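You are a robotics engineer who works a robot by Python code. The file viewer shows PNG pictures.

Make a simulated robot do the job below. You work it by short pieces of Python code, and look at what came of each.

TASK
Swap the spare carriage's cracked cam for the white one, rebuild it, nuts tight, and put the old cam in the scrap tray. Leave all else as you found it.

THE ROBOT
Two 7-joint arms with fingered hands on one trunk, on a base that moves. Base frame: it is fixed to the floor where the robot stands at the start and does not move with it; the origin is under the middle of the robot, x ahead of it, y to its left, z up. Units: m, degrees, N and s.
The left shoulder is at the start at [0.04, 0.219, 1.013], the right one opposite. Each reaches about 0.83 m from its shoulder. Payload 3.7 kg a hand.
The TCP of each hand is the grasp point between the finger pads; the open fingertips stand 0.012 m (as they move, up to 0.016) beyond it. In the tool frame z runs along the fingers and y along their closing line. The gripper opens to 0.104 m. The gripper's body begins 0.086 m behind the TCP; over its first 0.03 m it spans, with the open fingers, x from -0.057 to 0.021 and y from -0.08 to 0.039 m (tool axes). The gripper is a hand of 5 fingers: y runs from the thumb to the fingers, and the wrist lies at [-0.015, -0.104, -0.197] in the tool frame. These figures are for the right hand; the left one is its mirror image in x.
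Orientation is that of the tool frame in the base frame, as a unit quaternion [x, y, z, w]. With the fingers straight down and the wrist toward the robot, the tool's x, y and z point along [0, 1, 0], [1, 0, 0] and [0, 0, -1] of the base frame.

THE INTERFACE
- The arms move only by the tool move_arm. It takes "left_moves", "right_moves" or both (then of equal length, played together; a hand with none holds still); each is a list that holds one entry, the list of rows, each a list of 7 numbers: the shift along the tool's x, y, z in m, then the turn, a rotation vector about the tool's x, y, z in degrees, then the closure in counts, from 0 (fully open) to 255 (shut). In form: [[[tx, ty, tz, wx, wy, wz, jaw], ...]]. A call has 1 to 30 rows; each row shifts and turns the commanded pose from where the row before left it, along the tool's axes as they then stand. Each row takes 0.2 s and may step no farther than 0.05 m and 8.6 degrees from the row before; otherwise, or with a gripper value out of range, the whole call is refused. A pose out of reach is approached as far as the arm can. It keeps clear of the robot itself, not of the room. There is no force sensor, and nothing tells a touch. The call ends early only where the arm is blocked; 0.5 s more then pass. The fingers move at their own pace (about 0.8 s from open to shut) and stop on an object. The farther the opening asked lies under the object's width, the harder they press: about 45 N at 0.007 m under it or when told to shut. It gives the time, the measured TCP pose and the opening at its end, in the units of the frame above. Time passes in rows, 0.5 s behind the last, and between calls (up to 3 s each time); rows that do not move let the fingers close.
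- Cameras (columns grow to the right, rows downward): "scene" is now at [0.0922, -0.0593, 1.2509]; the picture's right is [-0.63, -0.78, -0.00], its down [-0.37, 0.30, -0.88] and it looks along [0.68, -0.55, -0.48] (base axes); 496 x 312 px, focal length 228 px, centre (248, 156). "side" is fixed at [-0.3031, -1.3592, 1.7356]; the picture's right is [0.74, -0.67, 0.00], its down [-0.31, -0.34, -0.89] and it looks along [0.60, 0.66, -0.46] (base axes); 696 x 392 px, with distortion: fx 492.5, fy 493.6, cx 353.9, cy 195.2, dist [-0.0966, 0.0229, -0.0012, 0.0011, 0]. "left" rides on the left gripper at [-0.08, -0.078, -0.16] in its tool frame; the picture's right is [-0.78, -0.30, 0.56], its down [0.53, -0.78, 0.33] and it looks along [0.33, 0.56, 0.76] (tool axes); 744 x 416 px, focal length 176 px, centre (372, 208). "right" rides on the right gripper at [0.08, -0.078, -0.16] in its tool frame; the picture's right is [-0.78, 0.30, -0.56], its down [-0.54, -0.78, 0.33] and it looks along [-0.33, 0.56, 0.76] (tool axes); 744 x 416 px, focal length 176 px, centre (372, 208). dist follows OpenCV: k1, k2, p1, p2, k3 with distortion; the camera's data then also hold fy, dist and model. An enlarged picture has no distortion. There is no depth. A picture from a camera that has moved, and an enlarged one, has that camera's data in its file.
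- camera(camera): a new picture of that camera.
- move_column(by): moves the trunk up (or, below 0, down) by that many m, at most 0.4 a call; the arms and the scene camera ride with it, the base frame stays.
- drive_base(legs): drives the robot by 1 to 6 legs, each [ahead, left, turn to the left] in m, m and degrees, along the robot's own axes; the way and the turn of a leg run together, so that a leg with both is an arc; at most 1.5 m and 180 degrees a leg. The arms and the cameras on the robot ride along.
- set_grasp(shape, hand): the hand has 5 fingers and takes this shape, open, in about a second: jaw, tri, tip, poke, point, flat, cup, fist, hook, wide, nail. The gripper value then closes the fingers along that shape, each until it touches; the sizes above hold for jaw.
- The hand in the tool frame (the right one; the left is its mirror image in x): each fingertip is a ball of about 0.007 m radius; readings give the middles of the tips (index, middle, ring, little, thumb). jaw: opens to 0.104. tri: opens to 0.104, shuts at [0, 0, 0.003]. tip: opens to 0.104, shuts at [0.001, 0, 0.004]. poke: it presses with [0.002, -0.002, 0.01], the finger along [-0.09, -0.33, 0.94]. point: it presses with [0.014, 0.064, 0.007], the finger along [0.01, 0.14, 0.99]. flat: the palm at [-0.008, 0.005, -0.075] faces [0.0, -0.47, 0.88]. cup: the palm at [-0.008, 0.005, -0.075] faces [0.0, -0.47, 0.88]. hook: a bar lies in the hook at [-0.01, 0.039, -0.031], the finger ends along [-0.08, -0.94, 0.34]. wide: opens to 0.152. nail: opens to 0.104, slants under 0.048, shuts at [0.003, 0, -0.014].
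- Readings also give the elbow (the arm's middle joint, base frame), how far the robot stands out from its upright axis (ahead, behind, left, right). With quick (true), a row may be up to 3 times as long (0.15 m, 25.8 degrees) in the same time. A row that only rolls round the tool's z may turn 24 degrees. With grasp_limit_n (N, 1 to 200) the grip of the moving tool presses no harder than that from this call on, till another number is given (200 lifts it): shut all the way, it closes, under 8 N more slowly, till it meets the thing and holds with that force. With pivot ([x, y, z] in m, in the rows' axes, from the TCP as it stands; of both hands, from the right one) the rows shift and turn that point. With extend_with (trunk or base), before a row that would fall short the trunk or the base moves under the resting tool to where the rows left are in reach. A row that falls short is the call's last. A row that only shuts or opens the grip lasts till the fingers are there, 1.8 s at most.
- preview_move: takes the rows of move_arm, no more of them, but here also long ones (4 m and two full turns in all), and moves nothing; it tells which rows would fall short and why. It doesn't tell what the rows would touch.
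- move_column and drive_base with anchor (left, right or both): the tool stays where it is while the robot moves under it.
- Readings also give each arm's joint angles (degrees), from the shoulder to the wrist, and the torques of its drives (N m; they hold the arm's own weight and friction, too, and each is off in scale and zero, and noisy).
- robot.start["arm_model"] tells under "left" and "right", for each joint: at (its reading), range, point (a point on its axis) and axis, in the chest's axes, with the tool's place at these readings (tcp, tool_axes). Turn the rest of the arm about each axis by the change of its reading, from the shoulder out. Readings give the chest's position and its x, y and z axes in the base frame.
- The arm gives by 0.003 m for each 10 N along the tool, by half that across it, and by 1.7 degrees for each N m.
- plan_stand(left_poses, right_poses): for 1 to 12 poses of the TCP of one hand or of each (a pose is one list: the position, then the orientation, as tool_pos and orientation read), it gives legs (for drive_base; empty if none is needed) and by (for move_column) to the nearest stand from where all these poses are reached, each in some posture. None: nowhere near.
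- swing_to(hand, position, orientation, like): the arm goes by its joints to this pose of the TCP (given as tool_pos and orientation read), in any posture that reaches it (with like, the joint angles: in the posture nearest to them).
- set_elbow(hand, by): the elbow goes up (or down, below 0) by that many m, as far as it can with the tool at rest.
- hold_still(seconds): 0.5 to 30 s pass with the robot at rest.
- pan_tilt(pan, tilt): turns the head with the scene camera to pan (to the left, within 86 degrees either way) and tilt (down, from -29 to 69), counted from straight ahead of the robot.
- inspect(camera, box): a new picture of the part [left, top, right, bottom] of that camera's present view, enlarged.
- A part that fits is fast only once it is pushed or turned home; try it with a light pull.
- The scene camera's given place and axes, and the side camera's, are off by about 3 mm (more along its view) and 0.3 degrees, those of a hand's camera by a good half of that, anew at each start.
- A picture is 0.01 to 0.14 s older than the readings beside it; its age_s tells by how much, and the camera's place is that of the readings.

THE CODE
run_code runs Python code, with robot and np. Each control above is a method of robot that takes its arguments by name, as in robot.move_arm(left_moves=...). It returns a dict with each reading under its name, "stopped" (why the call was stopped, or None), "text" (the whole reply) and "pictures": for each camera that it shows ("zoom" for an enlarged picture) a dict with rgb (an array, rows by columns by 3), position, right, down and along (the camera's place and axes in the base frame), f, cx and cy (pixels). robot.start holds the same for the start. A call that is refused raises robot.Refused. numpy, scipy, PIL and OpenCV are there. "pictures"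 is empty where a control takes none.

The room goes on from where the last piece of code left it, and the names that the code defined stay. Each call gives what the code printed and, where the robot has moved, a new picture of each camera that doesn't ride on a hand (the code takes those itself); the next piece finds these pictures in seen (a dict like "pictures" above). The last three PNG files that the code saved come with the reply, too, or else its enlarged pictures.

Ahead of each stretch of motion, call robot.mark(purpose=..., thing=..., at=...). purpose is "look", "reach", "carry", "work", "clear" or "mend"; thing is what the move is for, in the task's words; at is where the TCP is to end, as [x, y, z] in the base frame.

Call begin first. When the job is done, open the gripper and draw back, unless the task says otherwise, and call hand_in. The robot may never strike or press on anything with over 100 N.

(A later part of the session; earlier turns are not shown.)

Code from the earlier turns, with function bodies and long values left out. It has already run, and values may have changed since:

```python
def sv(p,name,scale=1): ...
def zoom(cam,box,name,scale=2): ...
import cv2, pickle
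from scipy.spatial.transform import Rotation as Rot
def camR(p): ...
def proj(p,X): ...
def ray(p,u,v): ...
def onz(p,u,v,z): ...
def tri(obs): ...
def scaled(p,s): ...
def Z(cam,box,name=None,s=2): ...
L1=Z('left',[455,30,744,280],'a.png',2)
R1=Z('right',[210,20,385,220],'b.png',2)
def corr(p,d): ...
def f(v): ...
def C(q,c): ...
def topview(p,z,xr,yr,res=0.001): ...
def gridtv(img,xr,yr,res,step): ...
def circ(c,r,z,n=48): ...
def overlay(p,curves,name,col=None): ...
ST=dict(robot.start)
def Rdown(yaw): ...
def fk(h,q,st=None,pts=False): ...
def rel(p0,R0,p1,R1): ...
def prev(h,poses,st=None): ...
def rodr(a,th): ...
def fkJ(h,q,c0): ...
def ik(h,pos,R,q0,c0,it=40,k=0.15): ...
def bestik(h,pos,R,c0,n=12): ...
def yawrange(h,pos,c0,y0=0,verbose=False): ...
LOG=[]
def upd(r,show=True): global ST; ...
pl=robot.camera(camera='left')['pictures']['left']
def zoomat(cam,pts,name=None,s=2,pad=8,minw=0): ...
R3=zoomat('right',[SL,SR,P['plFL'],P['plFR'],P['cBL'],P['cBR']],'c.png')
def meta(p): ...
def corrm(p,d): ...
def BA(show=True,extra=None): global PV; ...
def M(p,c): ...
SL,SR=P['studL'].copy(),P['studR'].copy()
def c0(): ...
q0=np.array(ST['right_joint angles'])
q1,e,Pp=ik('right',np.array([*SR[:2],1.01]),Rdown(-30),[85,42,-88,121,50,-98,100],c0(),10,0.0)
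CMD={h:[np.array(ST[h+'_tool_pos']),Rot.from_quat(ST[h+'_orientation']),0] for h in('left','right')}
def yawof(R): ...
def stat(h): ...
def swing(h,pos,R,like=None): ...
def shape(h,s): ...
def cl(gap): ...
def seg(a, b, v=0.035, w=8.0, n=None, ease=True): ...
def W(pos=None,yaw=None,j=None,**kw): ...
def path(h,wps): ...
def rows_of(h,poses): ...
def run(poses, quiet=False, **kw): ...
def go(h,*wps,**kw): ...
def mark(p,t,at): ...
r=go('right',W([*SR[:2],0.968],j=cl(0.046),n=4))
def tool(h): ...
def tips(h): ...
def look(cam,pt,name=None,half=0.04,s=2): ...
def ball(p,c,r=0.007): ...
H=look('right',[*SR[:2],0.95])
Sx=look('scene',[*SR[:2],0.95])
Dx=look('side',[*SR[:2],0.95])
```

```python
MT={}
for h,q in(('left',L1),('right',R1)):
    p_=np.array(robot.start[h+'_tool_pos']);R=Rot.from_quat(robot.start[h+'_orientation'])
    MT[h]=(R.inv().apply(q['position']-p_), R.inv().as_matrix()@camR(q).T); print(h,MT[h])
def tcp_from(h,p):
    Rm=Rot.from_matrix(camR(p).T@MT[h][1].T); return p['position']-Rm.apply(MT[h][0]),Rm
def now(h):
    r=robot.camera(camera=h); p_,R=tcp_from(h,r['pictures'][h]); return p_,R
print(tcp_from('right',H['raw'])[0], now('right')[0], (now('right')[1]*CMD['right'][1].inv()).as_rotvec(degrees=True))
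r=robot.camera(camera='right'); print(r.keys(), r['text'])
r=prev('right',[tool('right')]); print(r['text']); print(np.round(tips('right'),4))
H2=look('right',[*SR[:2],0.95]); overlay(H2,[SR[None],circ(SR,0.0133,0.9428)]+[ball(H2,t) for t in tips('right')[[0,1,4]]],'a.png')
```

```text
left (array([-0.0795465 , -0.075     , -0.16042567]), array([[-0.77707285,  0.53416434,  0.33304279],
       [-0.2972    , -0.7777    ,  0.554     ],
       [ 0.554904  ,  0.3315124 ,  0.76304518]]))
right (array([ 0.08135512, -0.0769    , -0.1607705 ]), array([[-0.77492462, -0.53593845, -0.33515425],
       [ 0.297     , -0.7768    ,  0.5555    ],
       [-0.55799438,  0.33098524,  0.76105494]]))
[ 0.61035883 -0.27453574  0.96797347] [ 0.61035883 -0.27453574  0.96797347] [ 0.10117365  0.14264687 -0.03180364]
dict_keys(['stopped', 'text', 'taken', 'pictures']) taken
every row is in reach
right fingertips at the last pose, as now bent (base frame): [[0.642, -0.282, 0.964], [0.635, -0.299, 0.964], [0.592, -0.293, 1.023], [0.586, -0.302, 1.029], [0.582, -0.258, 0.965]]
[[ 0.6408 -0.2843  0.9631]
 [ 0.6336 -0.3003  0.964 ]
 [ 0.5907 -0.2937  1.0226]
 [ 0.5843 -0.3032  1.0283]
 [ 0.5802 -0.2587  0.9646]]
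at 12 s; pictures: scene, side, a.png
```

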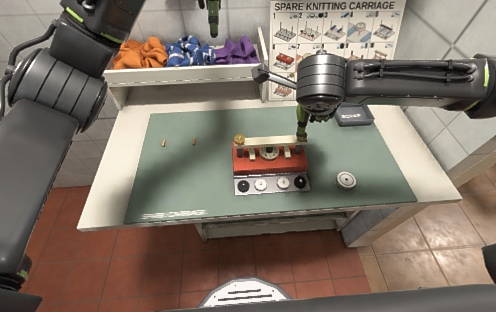

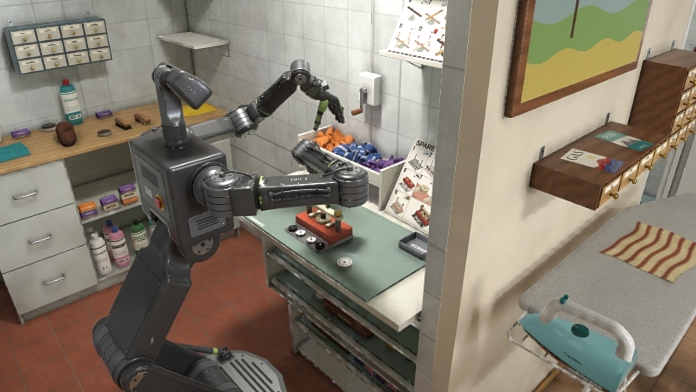

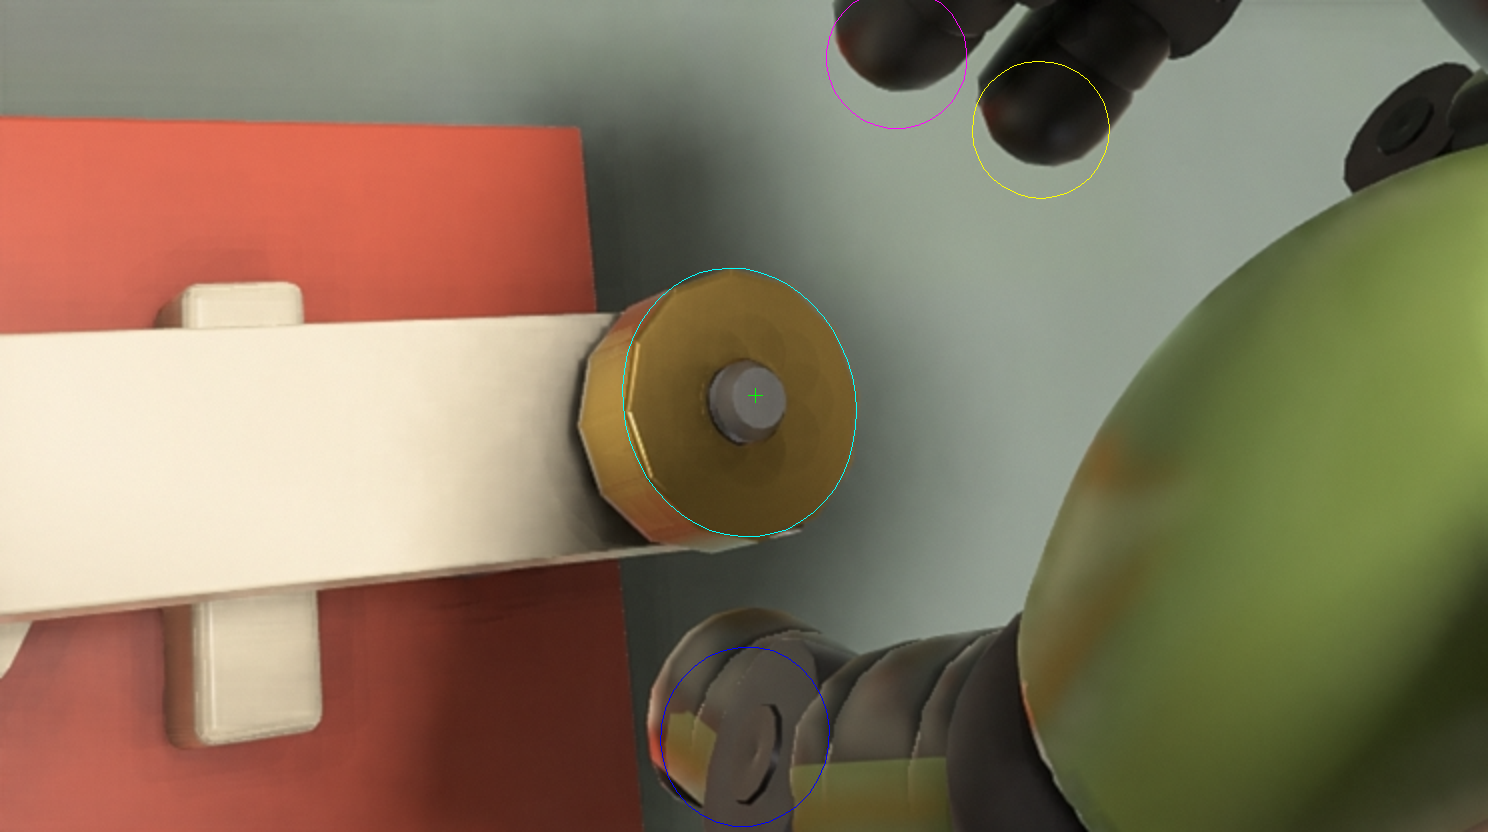

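```python
def mnt(h,st,p):
    p_=np.array(st[h+'_tool_pos']);R=Rot.from_quat(st[h+'_orientation']); return np.round(R.inv().apply(p['position']-p_)*1000,1),np.round(R.inv().as_matrix()@p['along'],4)
print('right',mnt('right',robot.start,R1),mnt('right',LOG[2],R3),mnt('right',ST,H['raw']),sep='\n')
pl2=robot.camera(camera='left')['pictures']['left']
print('left',mnt('left',robot.start,L1),mnt('left',LOG[2],pl),mnt('left',ST,pl2),sep='\n')
print(pl['position'],pl2['position'])
for l in LOG: print(l['t'],l['left_tool_pos'],l['right_tool_pos'],l['chest position'],l['chest axes'][2])
print(robot.start['text'][:300])
```

```text
right
(array([  81.4,  -76.9, -160.8]), array([-0.3352,  0.5555,  0.7611]))
(array([  79.7,  -77.9, -160.3]), array([-0.3316,  0.5565,  0.7617]))
(array([  82.7,  -76.3, -161.6]), array([-0.3333,  0.5558,  0.7616]))
left
(array([ -79.5,  -75. , -160.4]), array([0.333, 0.554, 0.763]))
(array([ -81. ,  -75.6, -160.9]), array([0.3363, 0.5569, 0.7594]))
(array([ -81. ,  -75.8, -161. ]), array([0.3362, 0.5569, 0.7594]))
[ 0.6628 -0.161   1.3233] [ 0.6628 -0.1609  1.3234]
2.5 [0.5896, 0.0267, 1.1628] [0.38, -0.361, 1.1494] [0.0026, -0.0038, 1.172] [0.002, -0.0019, 1.0]
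4.7 [0.7366, -0.0812, 1.1614] [0.5298, -0.4676, 1.1498] [0.1513, -0.1106, 1.1713] [0.0024, -0.0024, 1.0]
6.1 [0.7376, -0.0797, 1.1622] [0.5294, -0.4672, 1.1503] [0.1509, -0.1107, 1.1713] [0.0018, -0.0018, 1.0]
7.0 [0.7376, -0.0797, 1.1622] [0.5296, -0.4674, 1.1499] [0.1509, -0.1107, 1.1713] [0.0018, -0.0018, 1.0]
11.0 [0.7376, -0.0796, 1.1623] [0.6109, -0.275, 1.0109] [0.1509, -0.1105, 1.1682] [0.0028, -0.0009, 1.0]
12.3 [0.7378, -0.0796, 1.1622] [0.6089, -0.2757, 0.9673] [0.151, -0.1106, 1.1682] [0.003, -0.001, 1.0]
t: 0.0
left_tool_pos: [0.5888, 0.0268, 1.0022]
left_orientation: [0.707, 0.707, 0.001, -0.001]
left_finger_gap: 0.1037
left_shape: jaw
left_fingertips: [[-0.006, 0.0577, 0.0026], [0.0114, 0.0587, 0.004], [0.0284, 0.0601, 0.0001], [0.0429, 0.0572, -0.0193], [0.0002, -0.0592, 0.0019]]
left_joint angle
at 12 s; pictures: none, as the robot has not moved
```

```python
MT['right']=(np.array([0.0808,-0.0774,-0.1605]),MT['right'][1])
MT['left']=(np.array([-0.0803,-0.0765,-0.1604]),MT['left'][1])
def cerr(h):
    p_,R=now(h); print('  cam-tcp',np.round(p_,4),'err',np.round((p_-CMD[h][0])*1000,1),'rot',np.round((R*CMD[h][1].inv()).as_rotvec(degrees=True),2)); return p_,R
def ctips(h):
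    p_,R=now(h); return p_+R.apply(np.array(ST[h+'_fingertips']))
ZN=0.9418
go('right',W([*SR[:2],ZN+0.006],j=cl(0.040),n=2),W([*SR[:2],ZN],n=1)); cerr('right')
H=look('right',[*SR[:2],0.94]); overlay(H,[SR[None],circ(SR,0.0133,0.9428)]+[ball(H,t) for t in ctips('right')[[0,1,4]]],'a.png')
go('right',W(j=255,n=1),grasp_limit_n=35); cerr('right')
H=look('right',[*SR[:2],0.94]); overlay(H,[SR[None],circ(SR,0.0133,0.9428)]+[ball(H,t) for t in ctips('right')[[0,1,4]]],'b.png')
Dx=look('side',[*SR[:2],0.92],'c.png')
```

```text
right t 13.5 pos [ 0.6105 -0.2751  0.9425] yaw -30.0 err mm [-0.4 -0.6  0.7] rot [-0.11  0.2   0.  ] gap 0.0405 q [90, 41, -97, 121, 52, -98, 110]
   tips [[7.8, 27.2, 4.4], [-9.7, 27.5, 2.7], [-24.8, -7.0, -55.2], [-35.5, -8.2, -61.9], [-0.3, -28.1, 2.8]] tq [12.73, -0.08, 5.76, 0.29, -0.73, -0.26, 0.04]
  cam-tcp [ 0.6101 -0.2745  0.9418] err [-0.8  0.1  0. ] rot [0.06 0.14 0.09]
right t 15.0 pos [ 0.6102 -0.2751  0.9425] yaw -30.0 err mm [-0.7 -0.6  0.7] rot [-0.07  0.36  0.  ] gap 0.0207 q [90, 41, -97, 121, 52, -98, 110]
   tips [[9.2, 14.8, 4.2], [-8.8, 15.0, 2.7], [-25.2, -7.1, -56.6], [-35.5, -8.2, -61.9], [-0.2, -19.6, 3.6]] tq [13.2, -0.24, 5.76, 0.16, -1.01, -0.41, 0.07]
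  cam-tcp [ 0.6098 -0.2745  0.9417] err [-1.1  0.1 -0.1] rot [0.09 0.19 0.1 ]
at 15 s; pictures: scene, side, a.png, b.png, c.png
```

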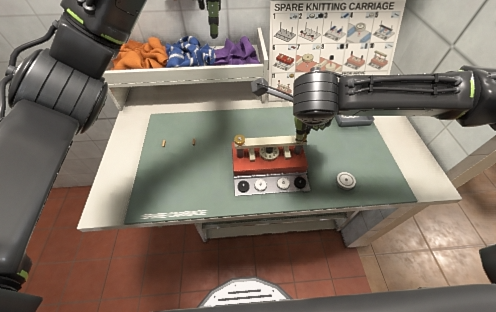

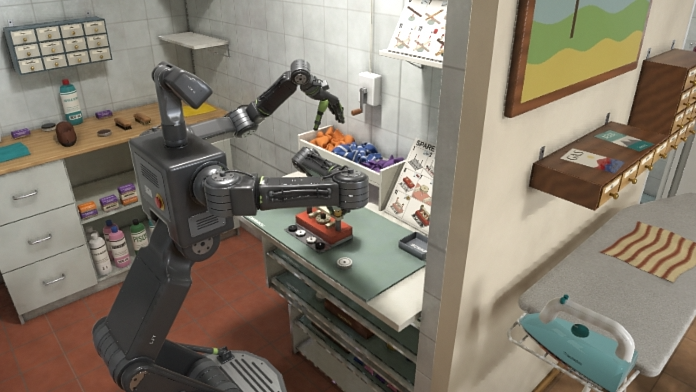

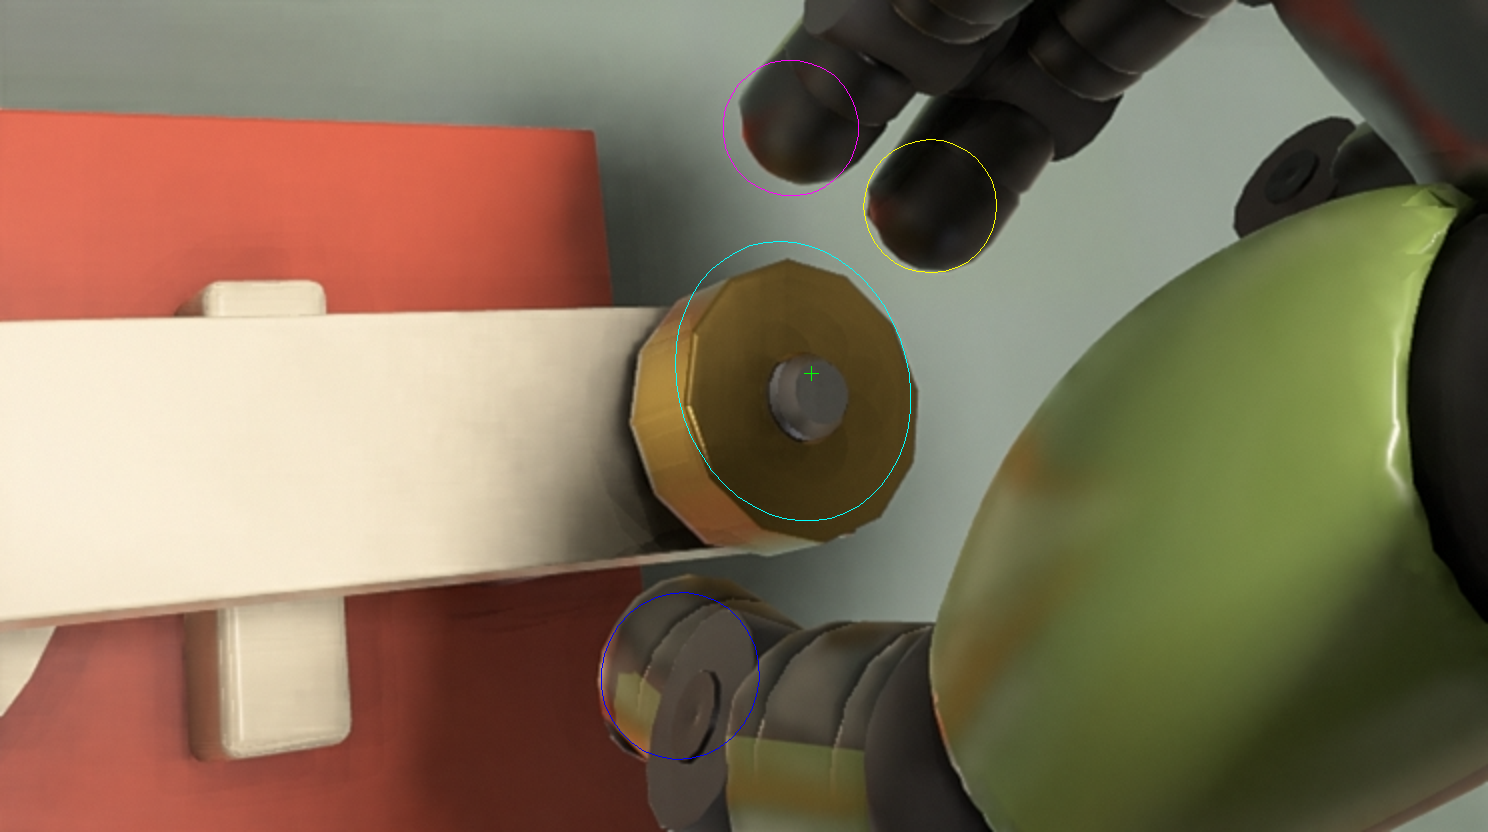

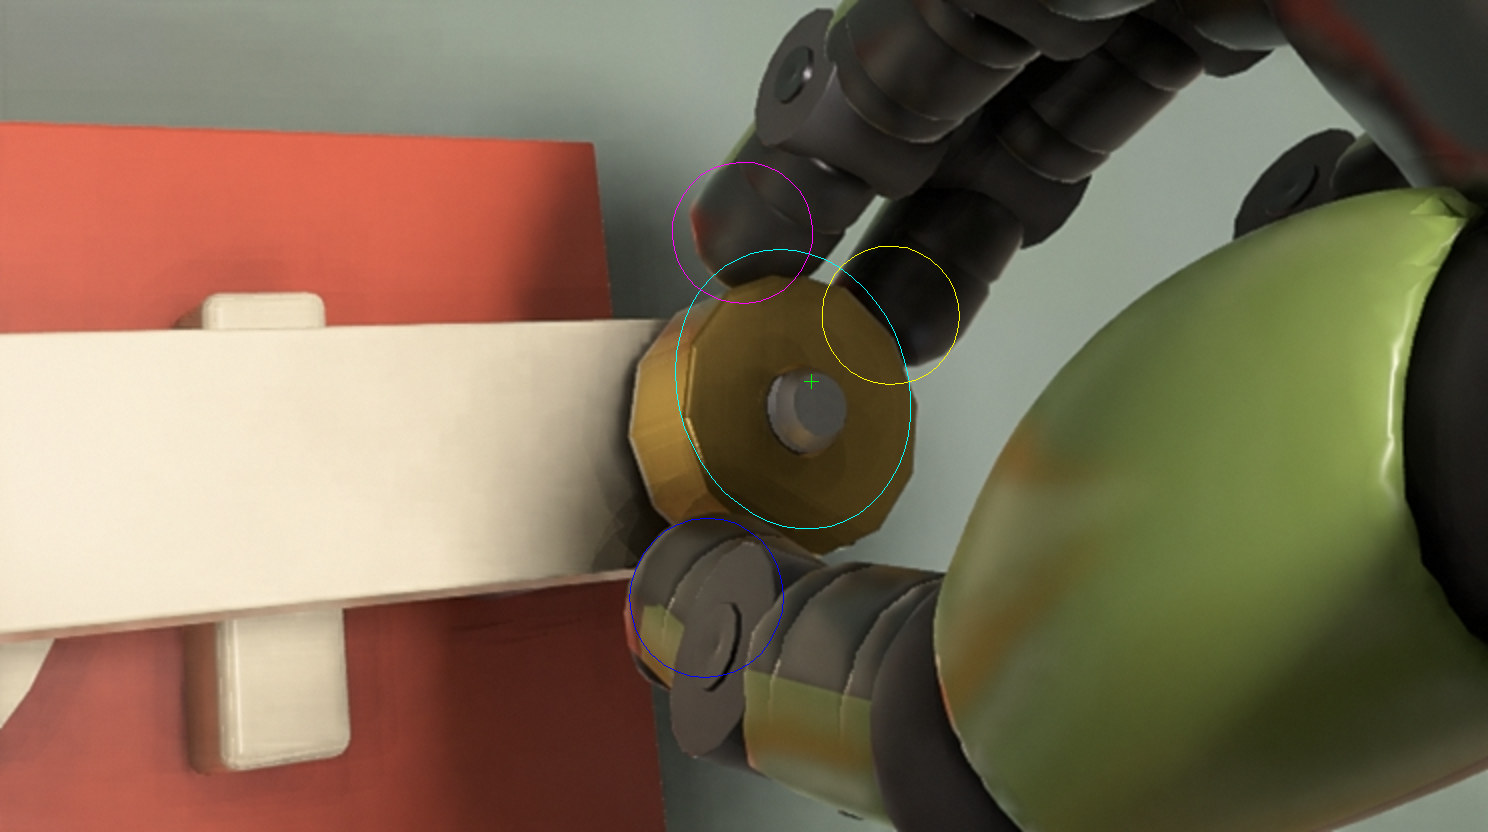

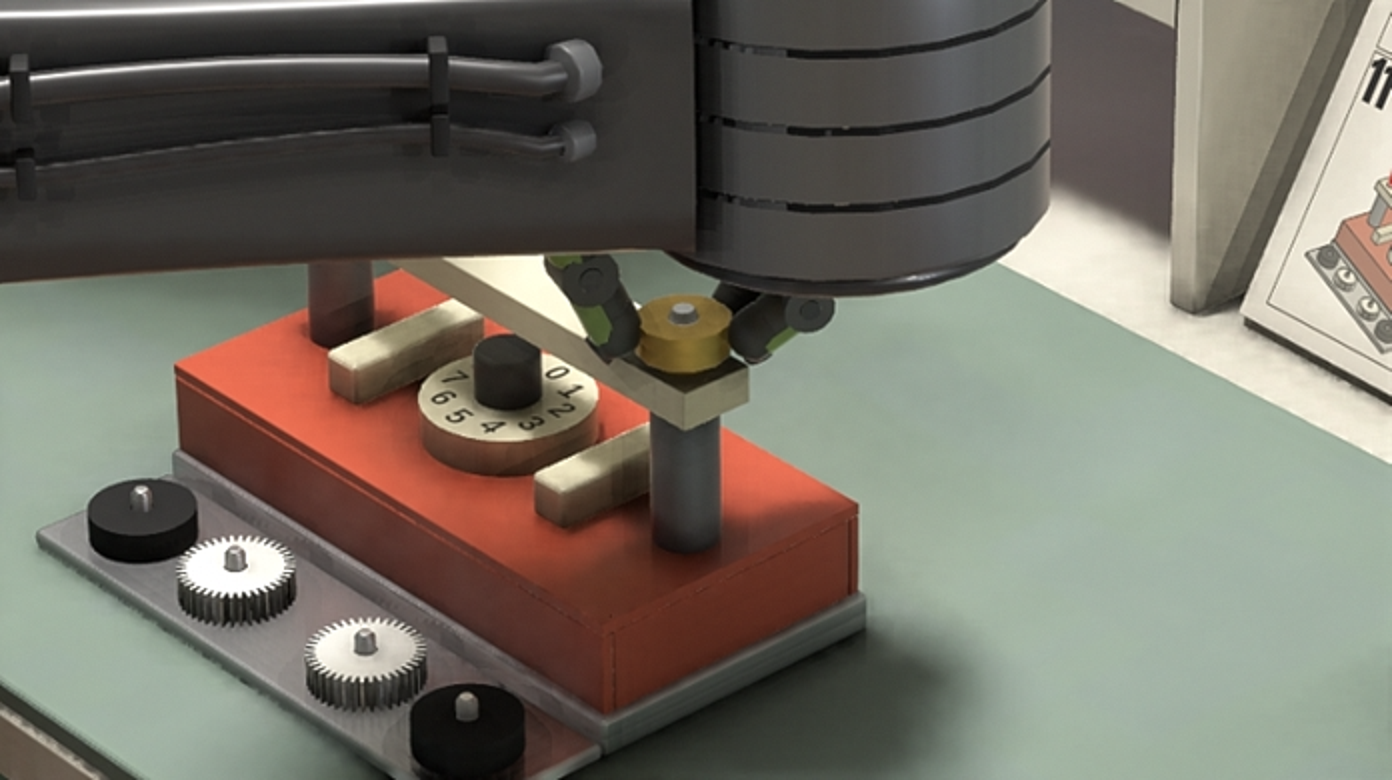

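```python
DREF=Z('side',[285,195,365,275])
def dshift(name=None):
    q=Z('side',[285,195,365,275]); out=[]
    g=lambda p:cv2.cvtColor(p['rgb'],cv2.COLOR_RGB2GRAY).astype(np.float32)
    a,b=g(DREF),g(q)
    for (u,v) in((382,315),(459,365),(564,432),(646,485)):
        T=a[v-40:v+40,u-50:u+50]; S=b[v-70:v+70,u-80:u+80]; m=cv2.matchTemplate(S,T,cv2.TM_CCOEFF_NORMED); _,mx,_,(i,j)=cv2.minMaxLoc(m)
        out.append((i-30,j-30,round(mx,2)))
    if name: sv(q,name)
    print('carriage shift px (0.28mm):',out)
mark('work','right nut',[*SR[:2],ZN])
go('right',W([*SR[:2],ZN+0.0002],yaw=-8,n=3)); cerr('right'); dshift('c.png')
H=look('right',[*SR[:2],0.94],'a.png')
```

```text
right t 16.1 pos [ 0.6085 -0.2751  0.9412] yaw -7.6 err mm [-2.4 -0.6 -0.8] rot [-0.14  0.33  0.38] gap 0.0117 q [91, 49, -97, 125, 50, -82, 88]
   tips [[15.0, 7.7, 1.9], [-7.1, 14.6, 2.6], [-25.2, -5.9, -63.4], [-35.9, -5.3, -70.1], [-4.2, -17.1, 2.1]] tq [13.53, 0.8, 6.95, -0.41, -1.57, 0.06, 0.02]
  cam-tcp [ 0.6086 -0.2743  0.9411] err [-2.2  0.2 -0.9] rot [-0.07  0.23  0.23]
carriage shift px (0.28mm): [(0, 0, 1.0), (0, 0, 1.0), (0, 0, 0.97), (0, 0, 0.92)]
at 16 s; pictures: scene, side, c.png, a.png
```

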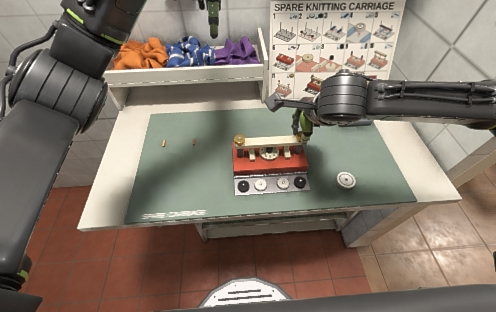

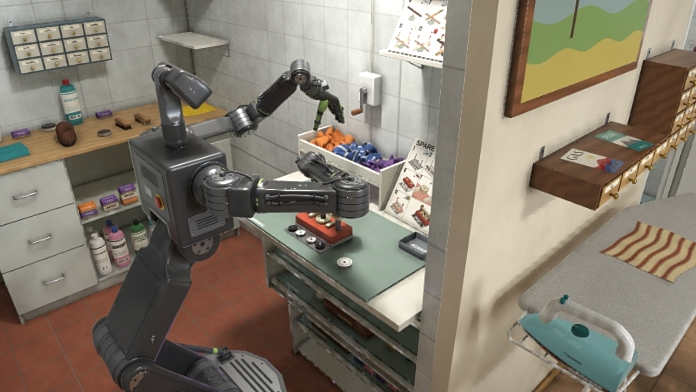

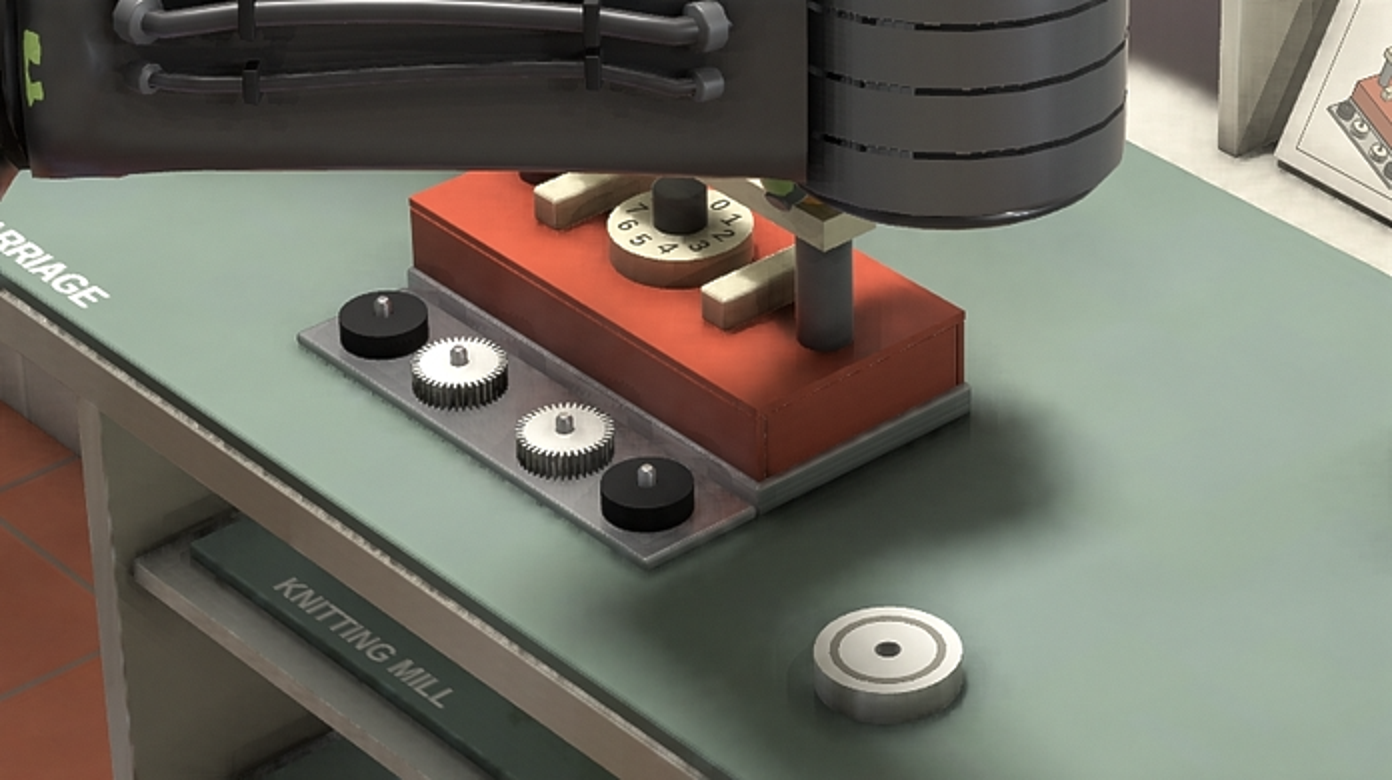

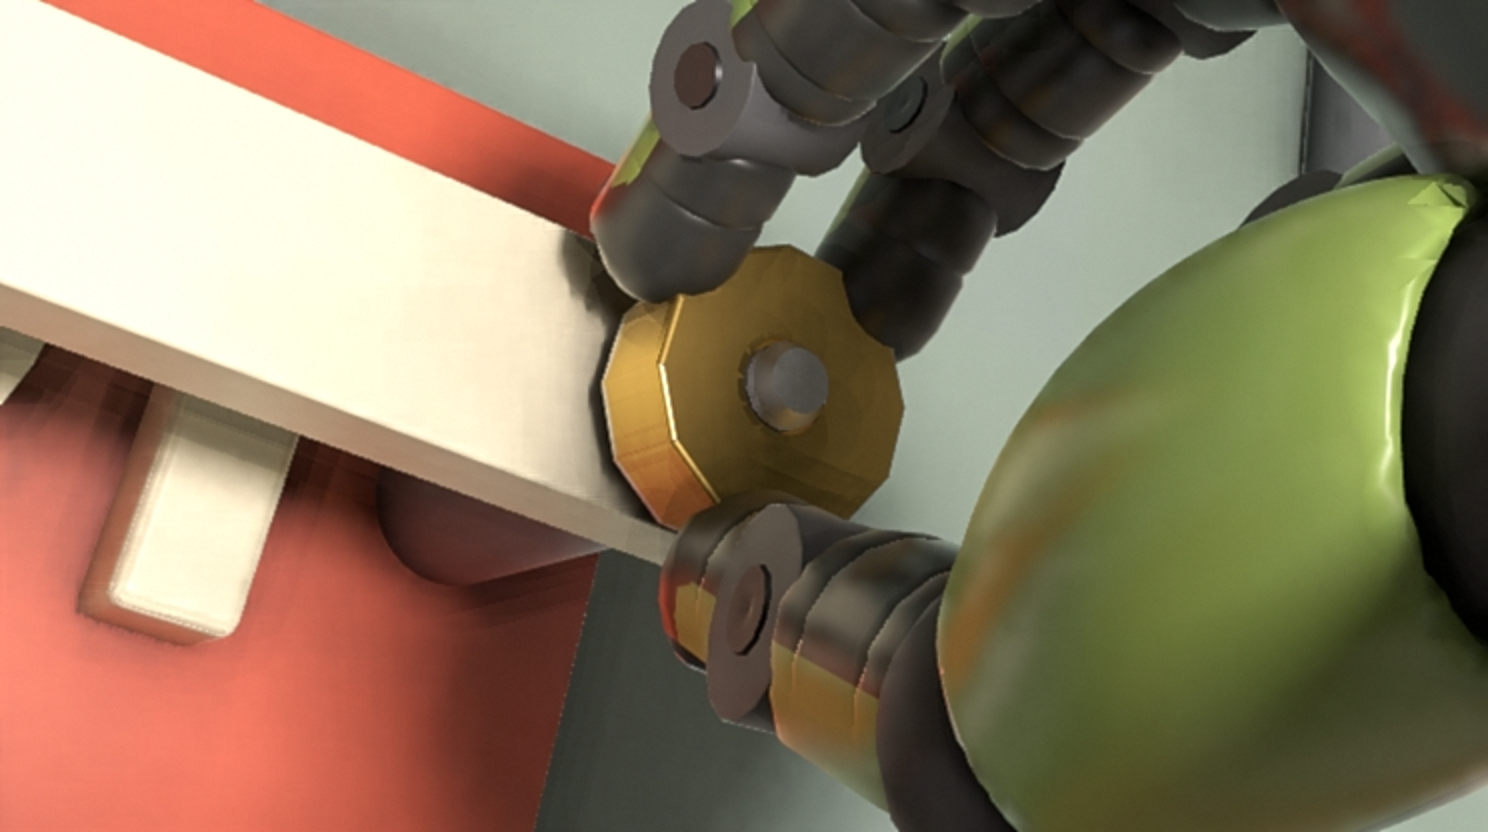

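```python
def lookt(h,name=None,ctr=(0,0,0),half=0.04,s=2):
    # fixed box in the hand camera round a point of the tool frame
    key=(h,tuple(ctr),half)
    if key not in lookt.box:
        Rm=MT[h][1]; pts=np.array(ctr)+half*np.array([[1,0,0],[-1,0,0],[0,1,0],[0,-1,0],[0,0,1],[0,0,-1.]]); c=(pts-MT[h][0])@Rm
        uv=np.array([372,208])+175.9*c[:,:2]/c[:,2:]; lo,hi=uv.min(0),uv.max(0); cc=(lo+hi)/2; w=max(hi[0]-lo[0],(hi[1]-lo[1])*744/416,124); hh=w*416/744
        lookt.box[key]=[cc[0]-w/2,cc[1]-hh/2,cc[0]+w/2,cc[1]+hh/2]
    q=Z(h,lookt.box[key],None,s); q['raw']=meta(q); q=M(q,h)
    if name: sv(q,name)
    return q
lookt.box={}
Ha=lookt('right','a.png')
go('right',W([*SR[:2],ZN+0.0005],yaw=36,n=3,),grasp_limit_n=22) if False else None
def turn(h,c,y0,y1,dz=0,j=None,step=22.5):
    n=int(np.ceil(abs(y1-y0)/step-1e-6)); z0=CMD[h][0][2]
    return [W([c[0],c[1],z0+dz*(i+1)/n],yaw=y0+(y1-y0)*(i+1)/n,j=j,n=1) for i in range(n)]
go('right',*turn('right',SR,-8,37,0.0),grasp_limit_n=22); cerr('right'); dshift('c.png')
Hb=lookt('right','b.png')
```

```text
right t 17.0 pos [ 0.6108 -0.2766  0.9415] yaw 37.0 err mm [-0.1 -2.1 -0.5] rot [0.15 0.05 0.02] gap 0.0153 q [93, 59, -101, 118, 69, -48, 31]
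   tips [[8.3, 15.2, 4.4], [-9.5, 10.3, 3.3], [-24.9, -3.8, -65.1], [-36.8, -4.4, -71.6], [5.5, -17.4, 2.1]] tq [12.42, -0.73, 7.9, 0.26, -0.55, 1.4, 0.12]
  cam-tcp [ 0.6108 -0.2754  0.9419] err [-0.1 -0.9 -0.1] rot [ 0.35  0.08 -0.07]
carriage shift px (0.28mm): [(0, 0, 1.0), (0, 0, 1.0), (0, 0, 0.98), (0, 0, 0.88)]
at 17 s; pictures: scene, side, a.png, c.png, b.png
```

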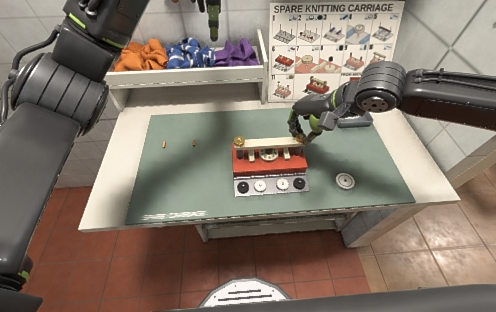

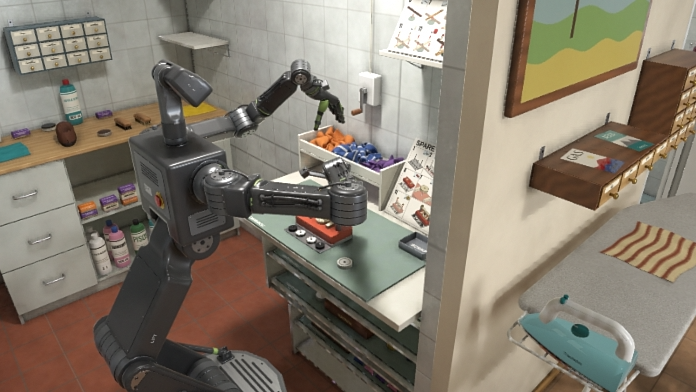

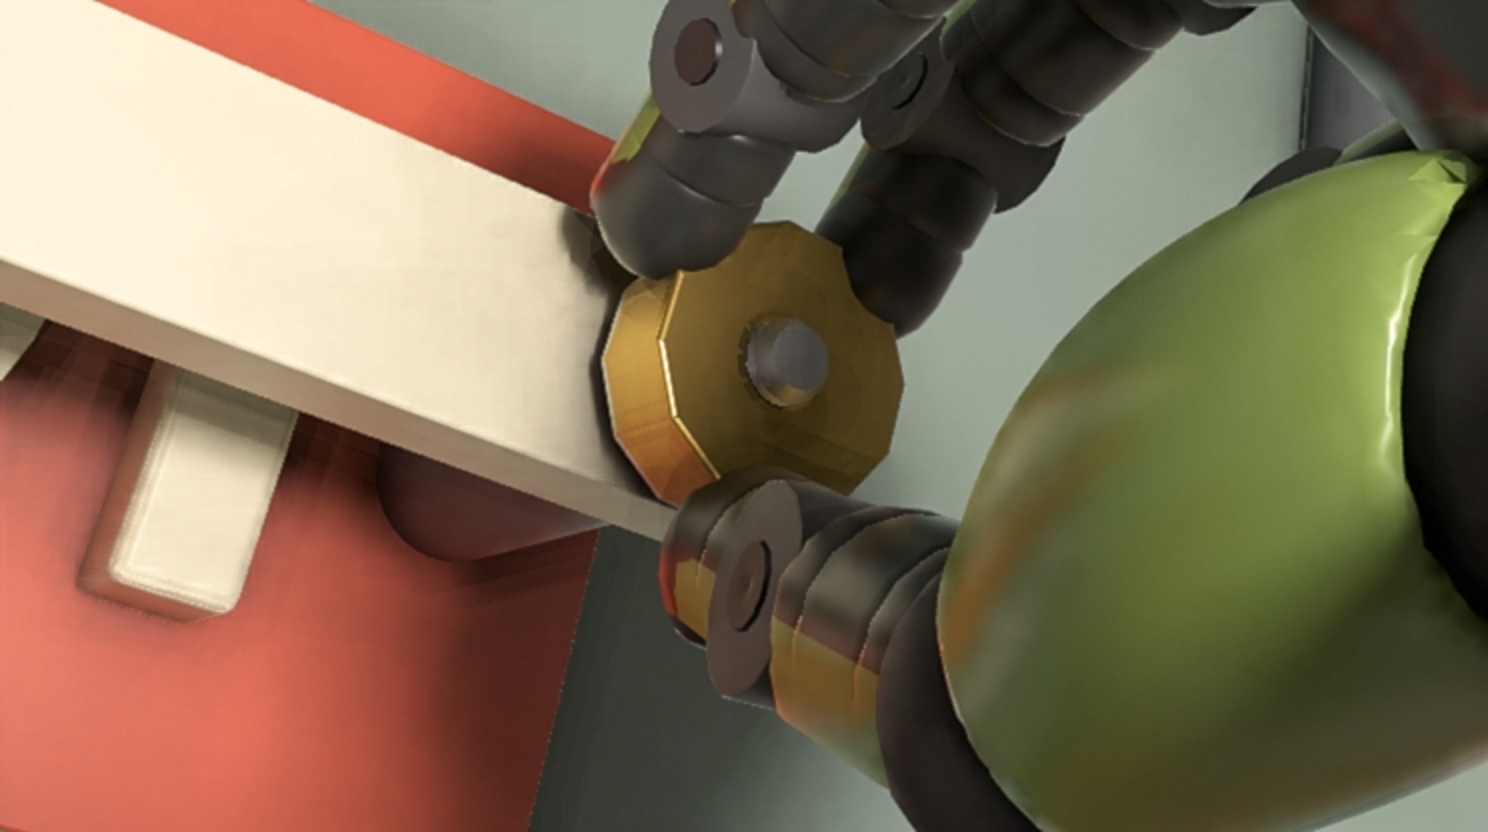

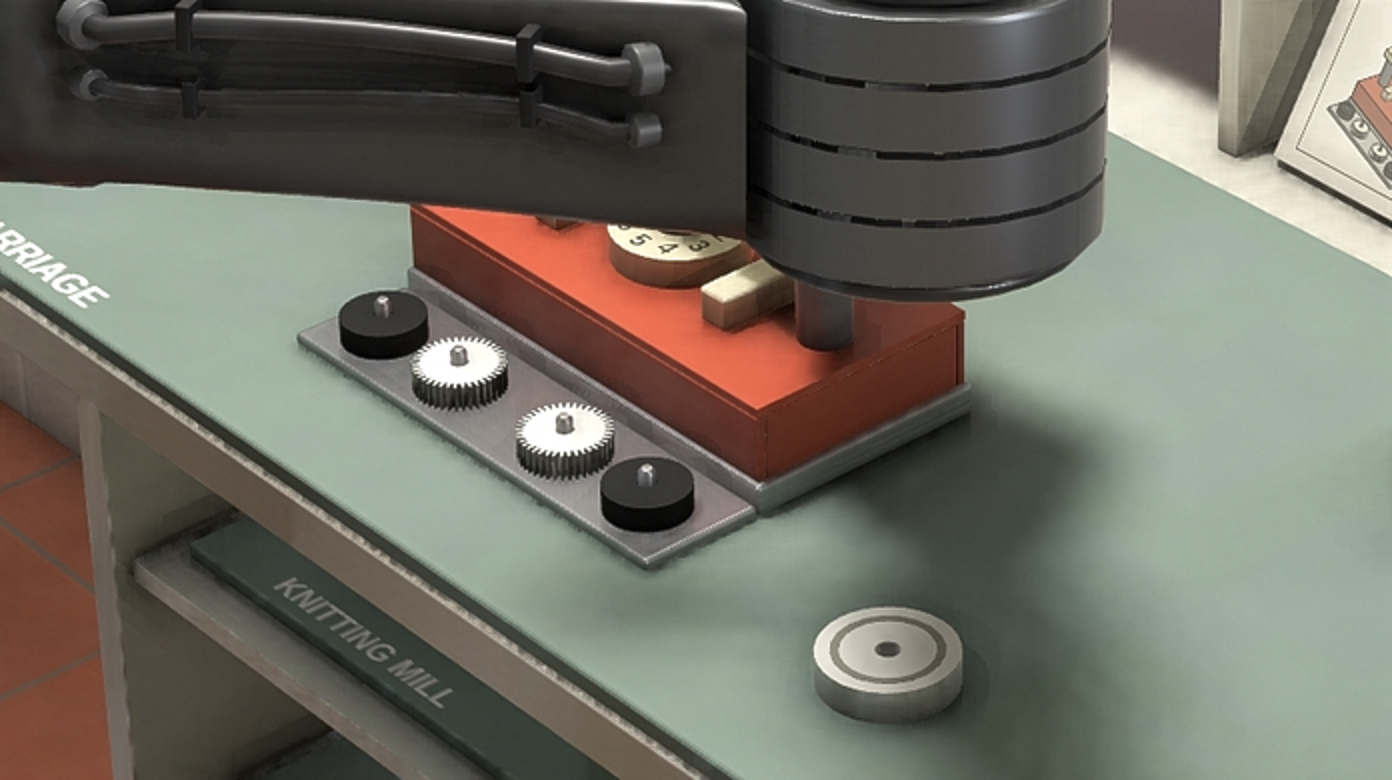

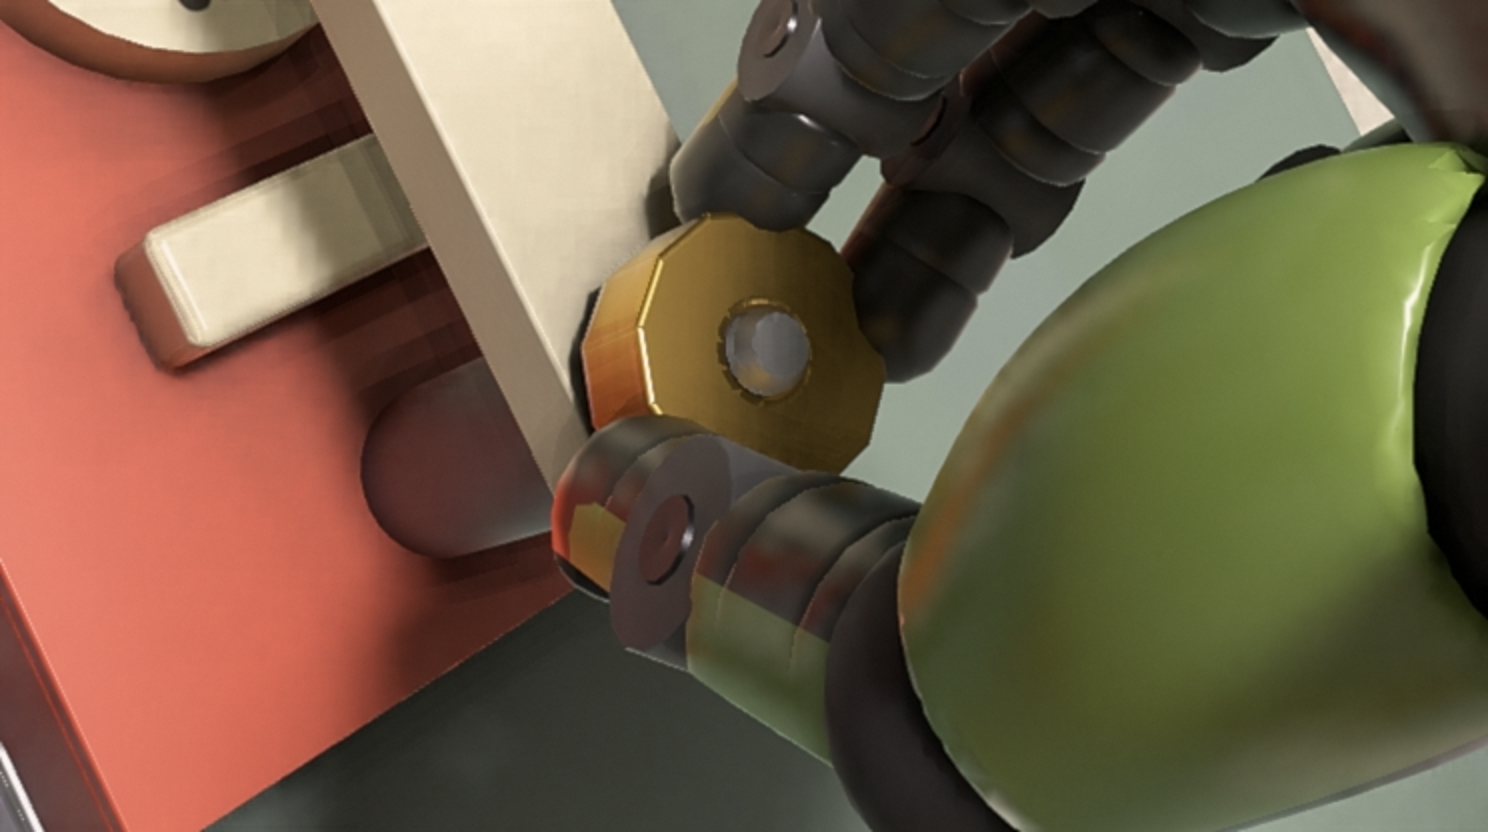

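```python
go('right',*turn('right',SR,37,150,0.0005),grasp_limit_n=12); cerr('right'); dshift()
Hb=lookt('right','a.png')
Sx=look('scene',[*SR[:2],0.94],'b.png'); Dx=look('side',[*SR[:2],0.93],'c.png')
```

```text
right t 18.9 pos [ 0.6099 -0.2743  0.9426] yaw 150.1 err mm [-1.   0.2  0.1] rot [0.61 0.09 0.1 ] gap 0.0174 q [89, 33, -94, 72, 125, -98, -110]
   tips [[10.5, 14.7, 3.8], [-8.0, 16.3, 3.6], [-24.9, -3.8, -65.1], [-36.8, -4.4, -71.6], [-1.4, -17.3, 2.6]] tq [17.75, 0.52, 6.24, -1.43, 0.02, 0.17, -0.07]
  cam-tcp [ 0.6107 -0.2743  0.9439] err [-0.2  0.3  1.4] rot [0.53 0.25 0.06]
carriage shift px (0.28mm): [(0, 0, 1.0), (0, 0, 1.0), (0, 0, 0.98), (0, 0, 0.87)]
at 19 s; pictures: scene, side, a.png, b.png, c.png
```

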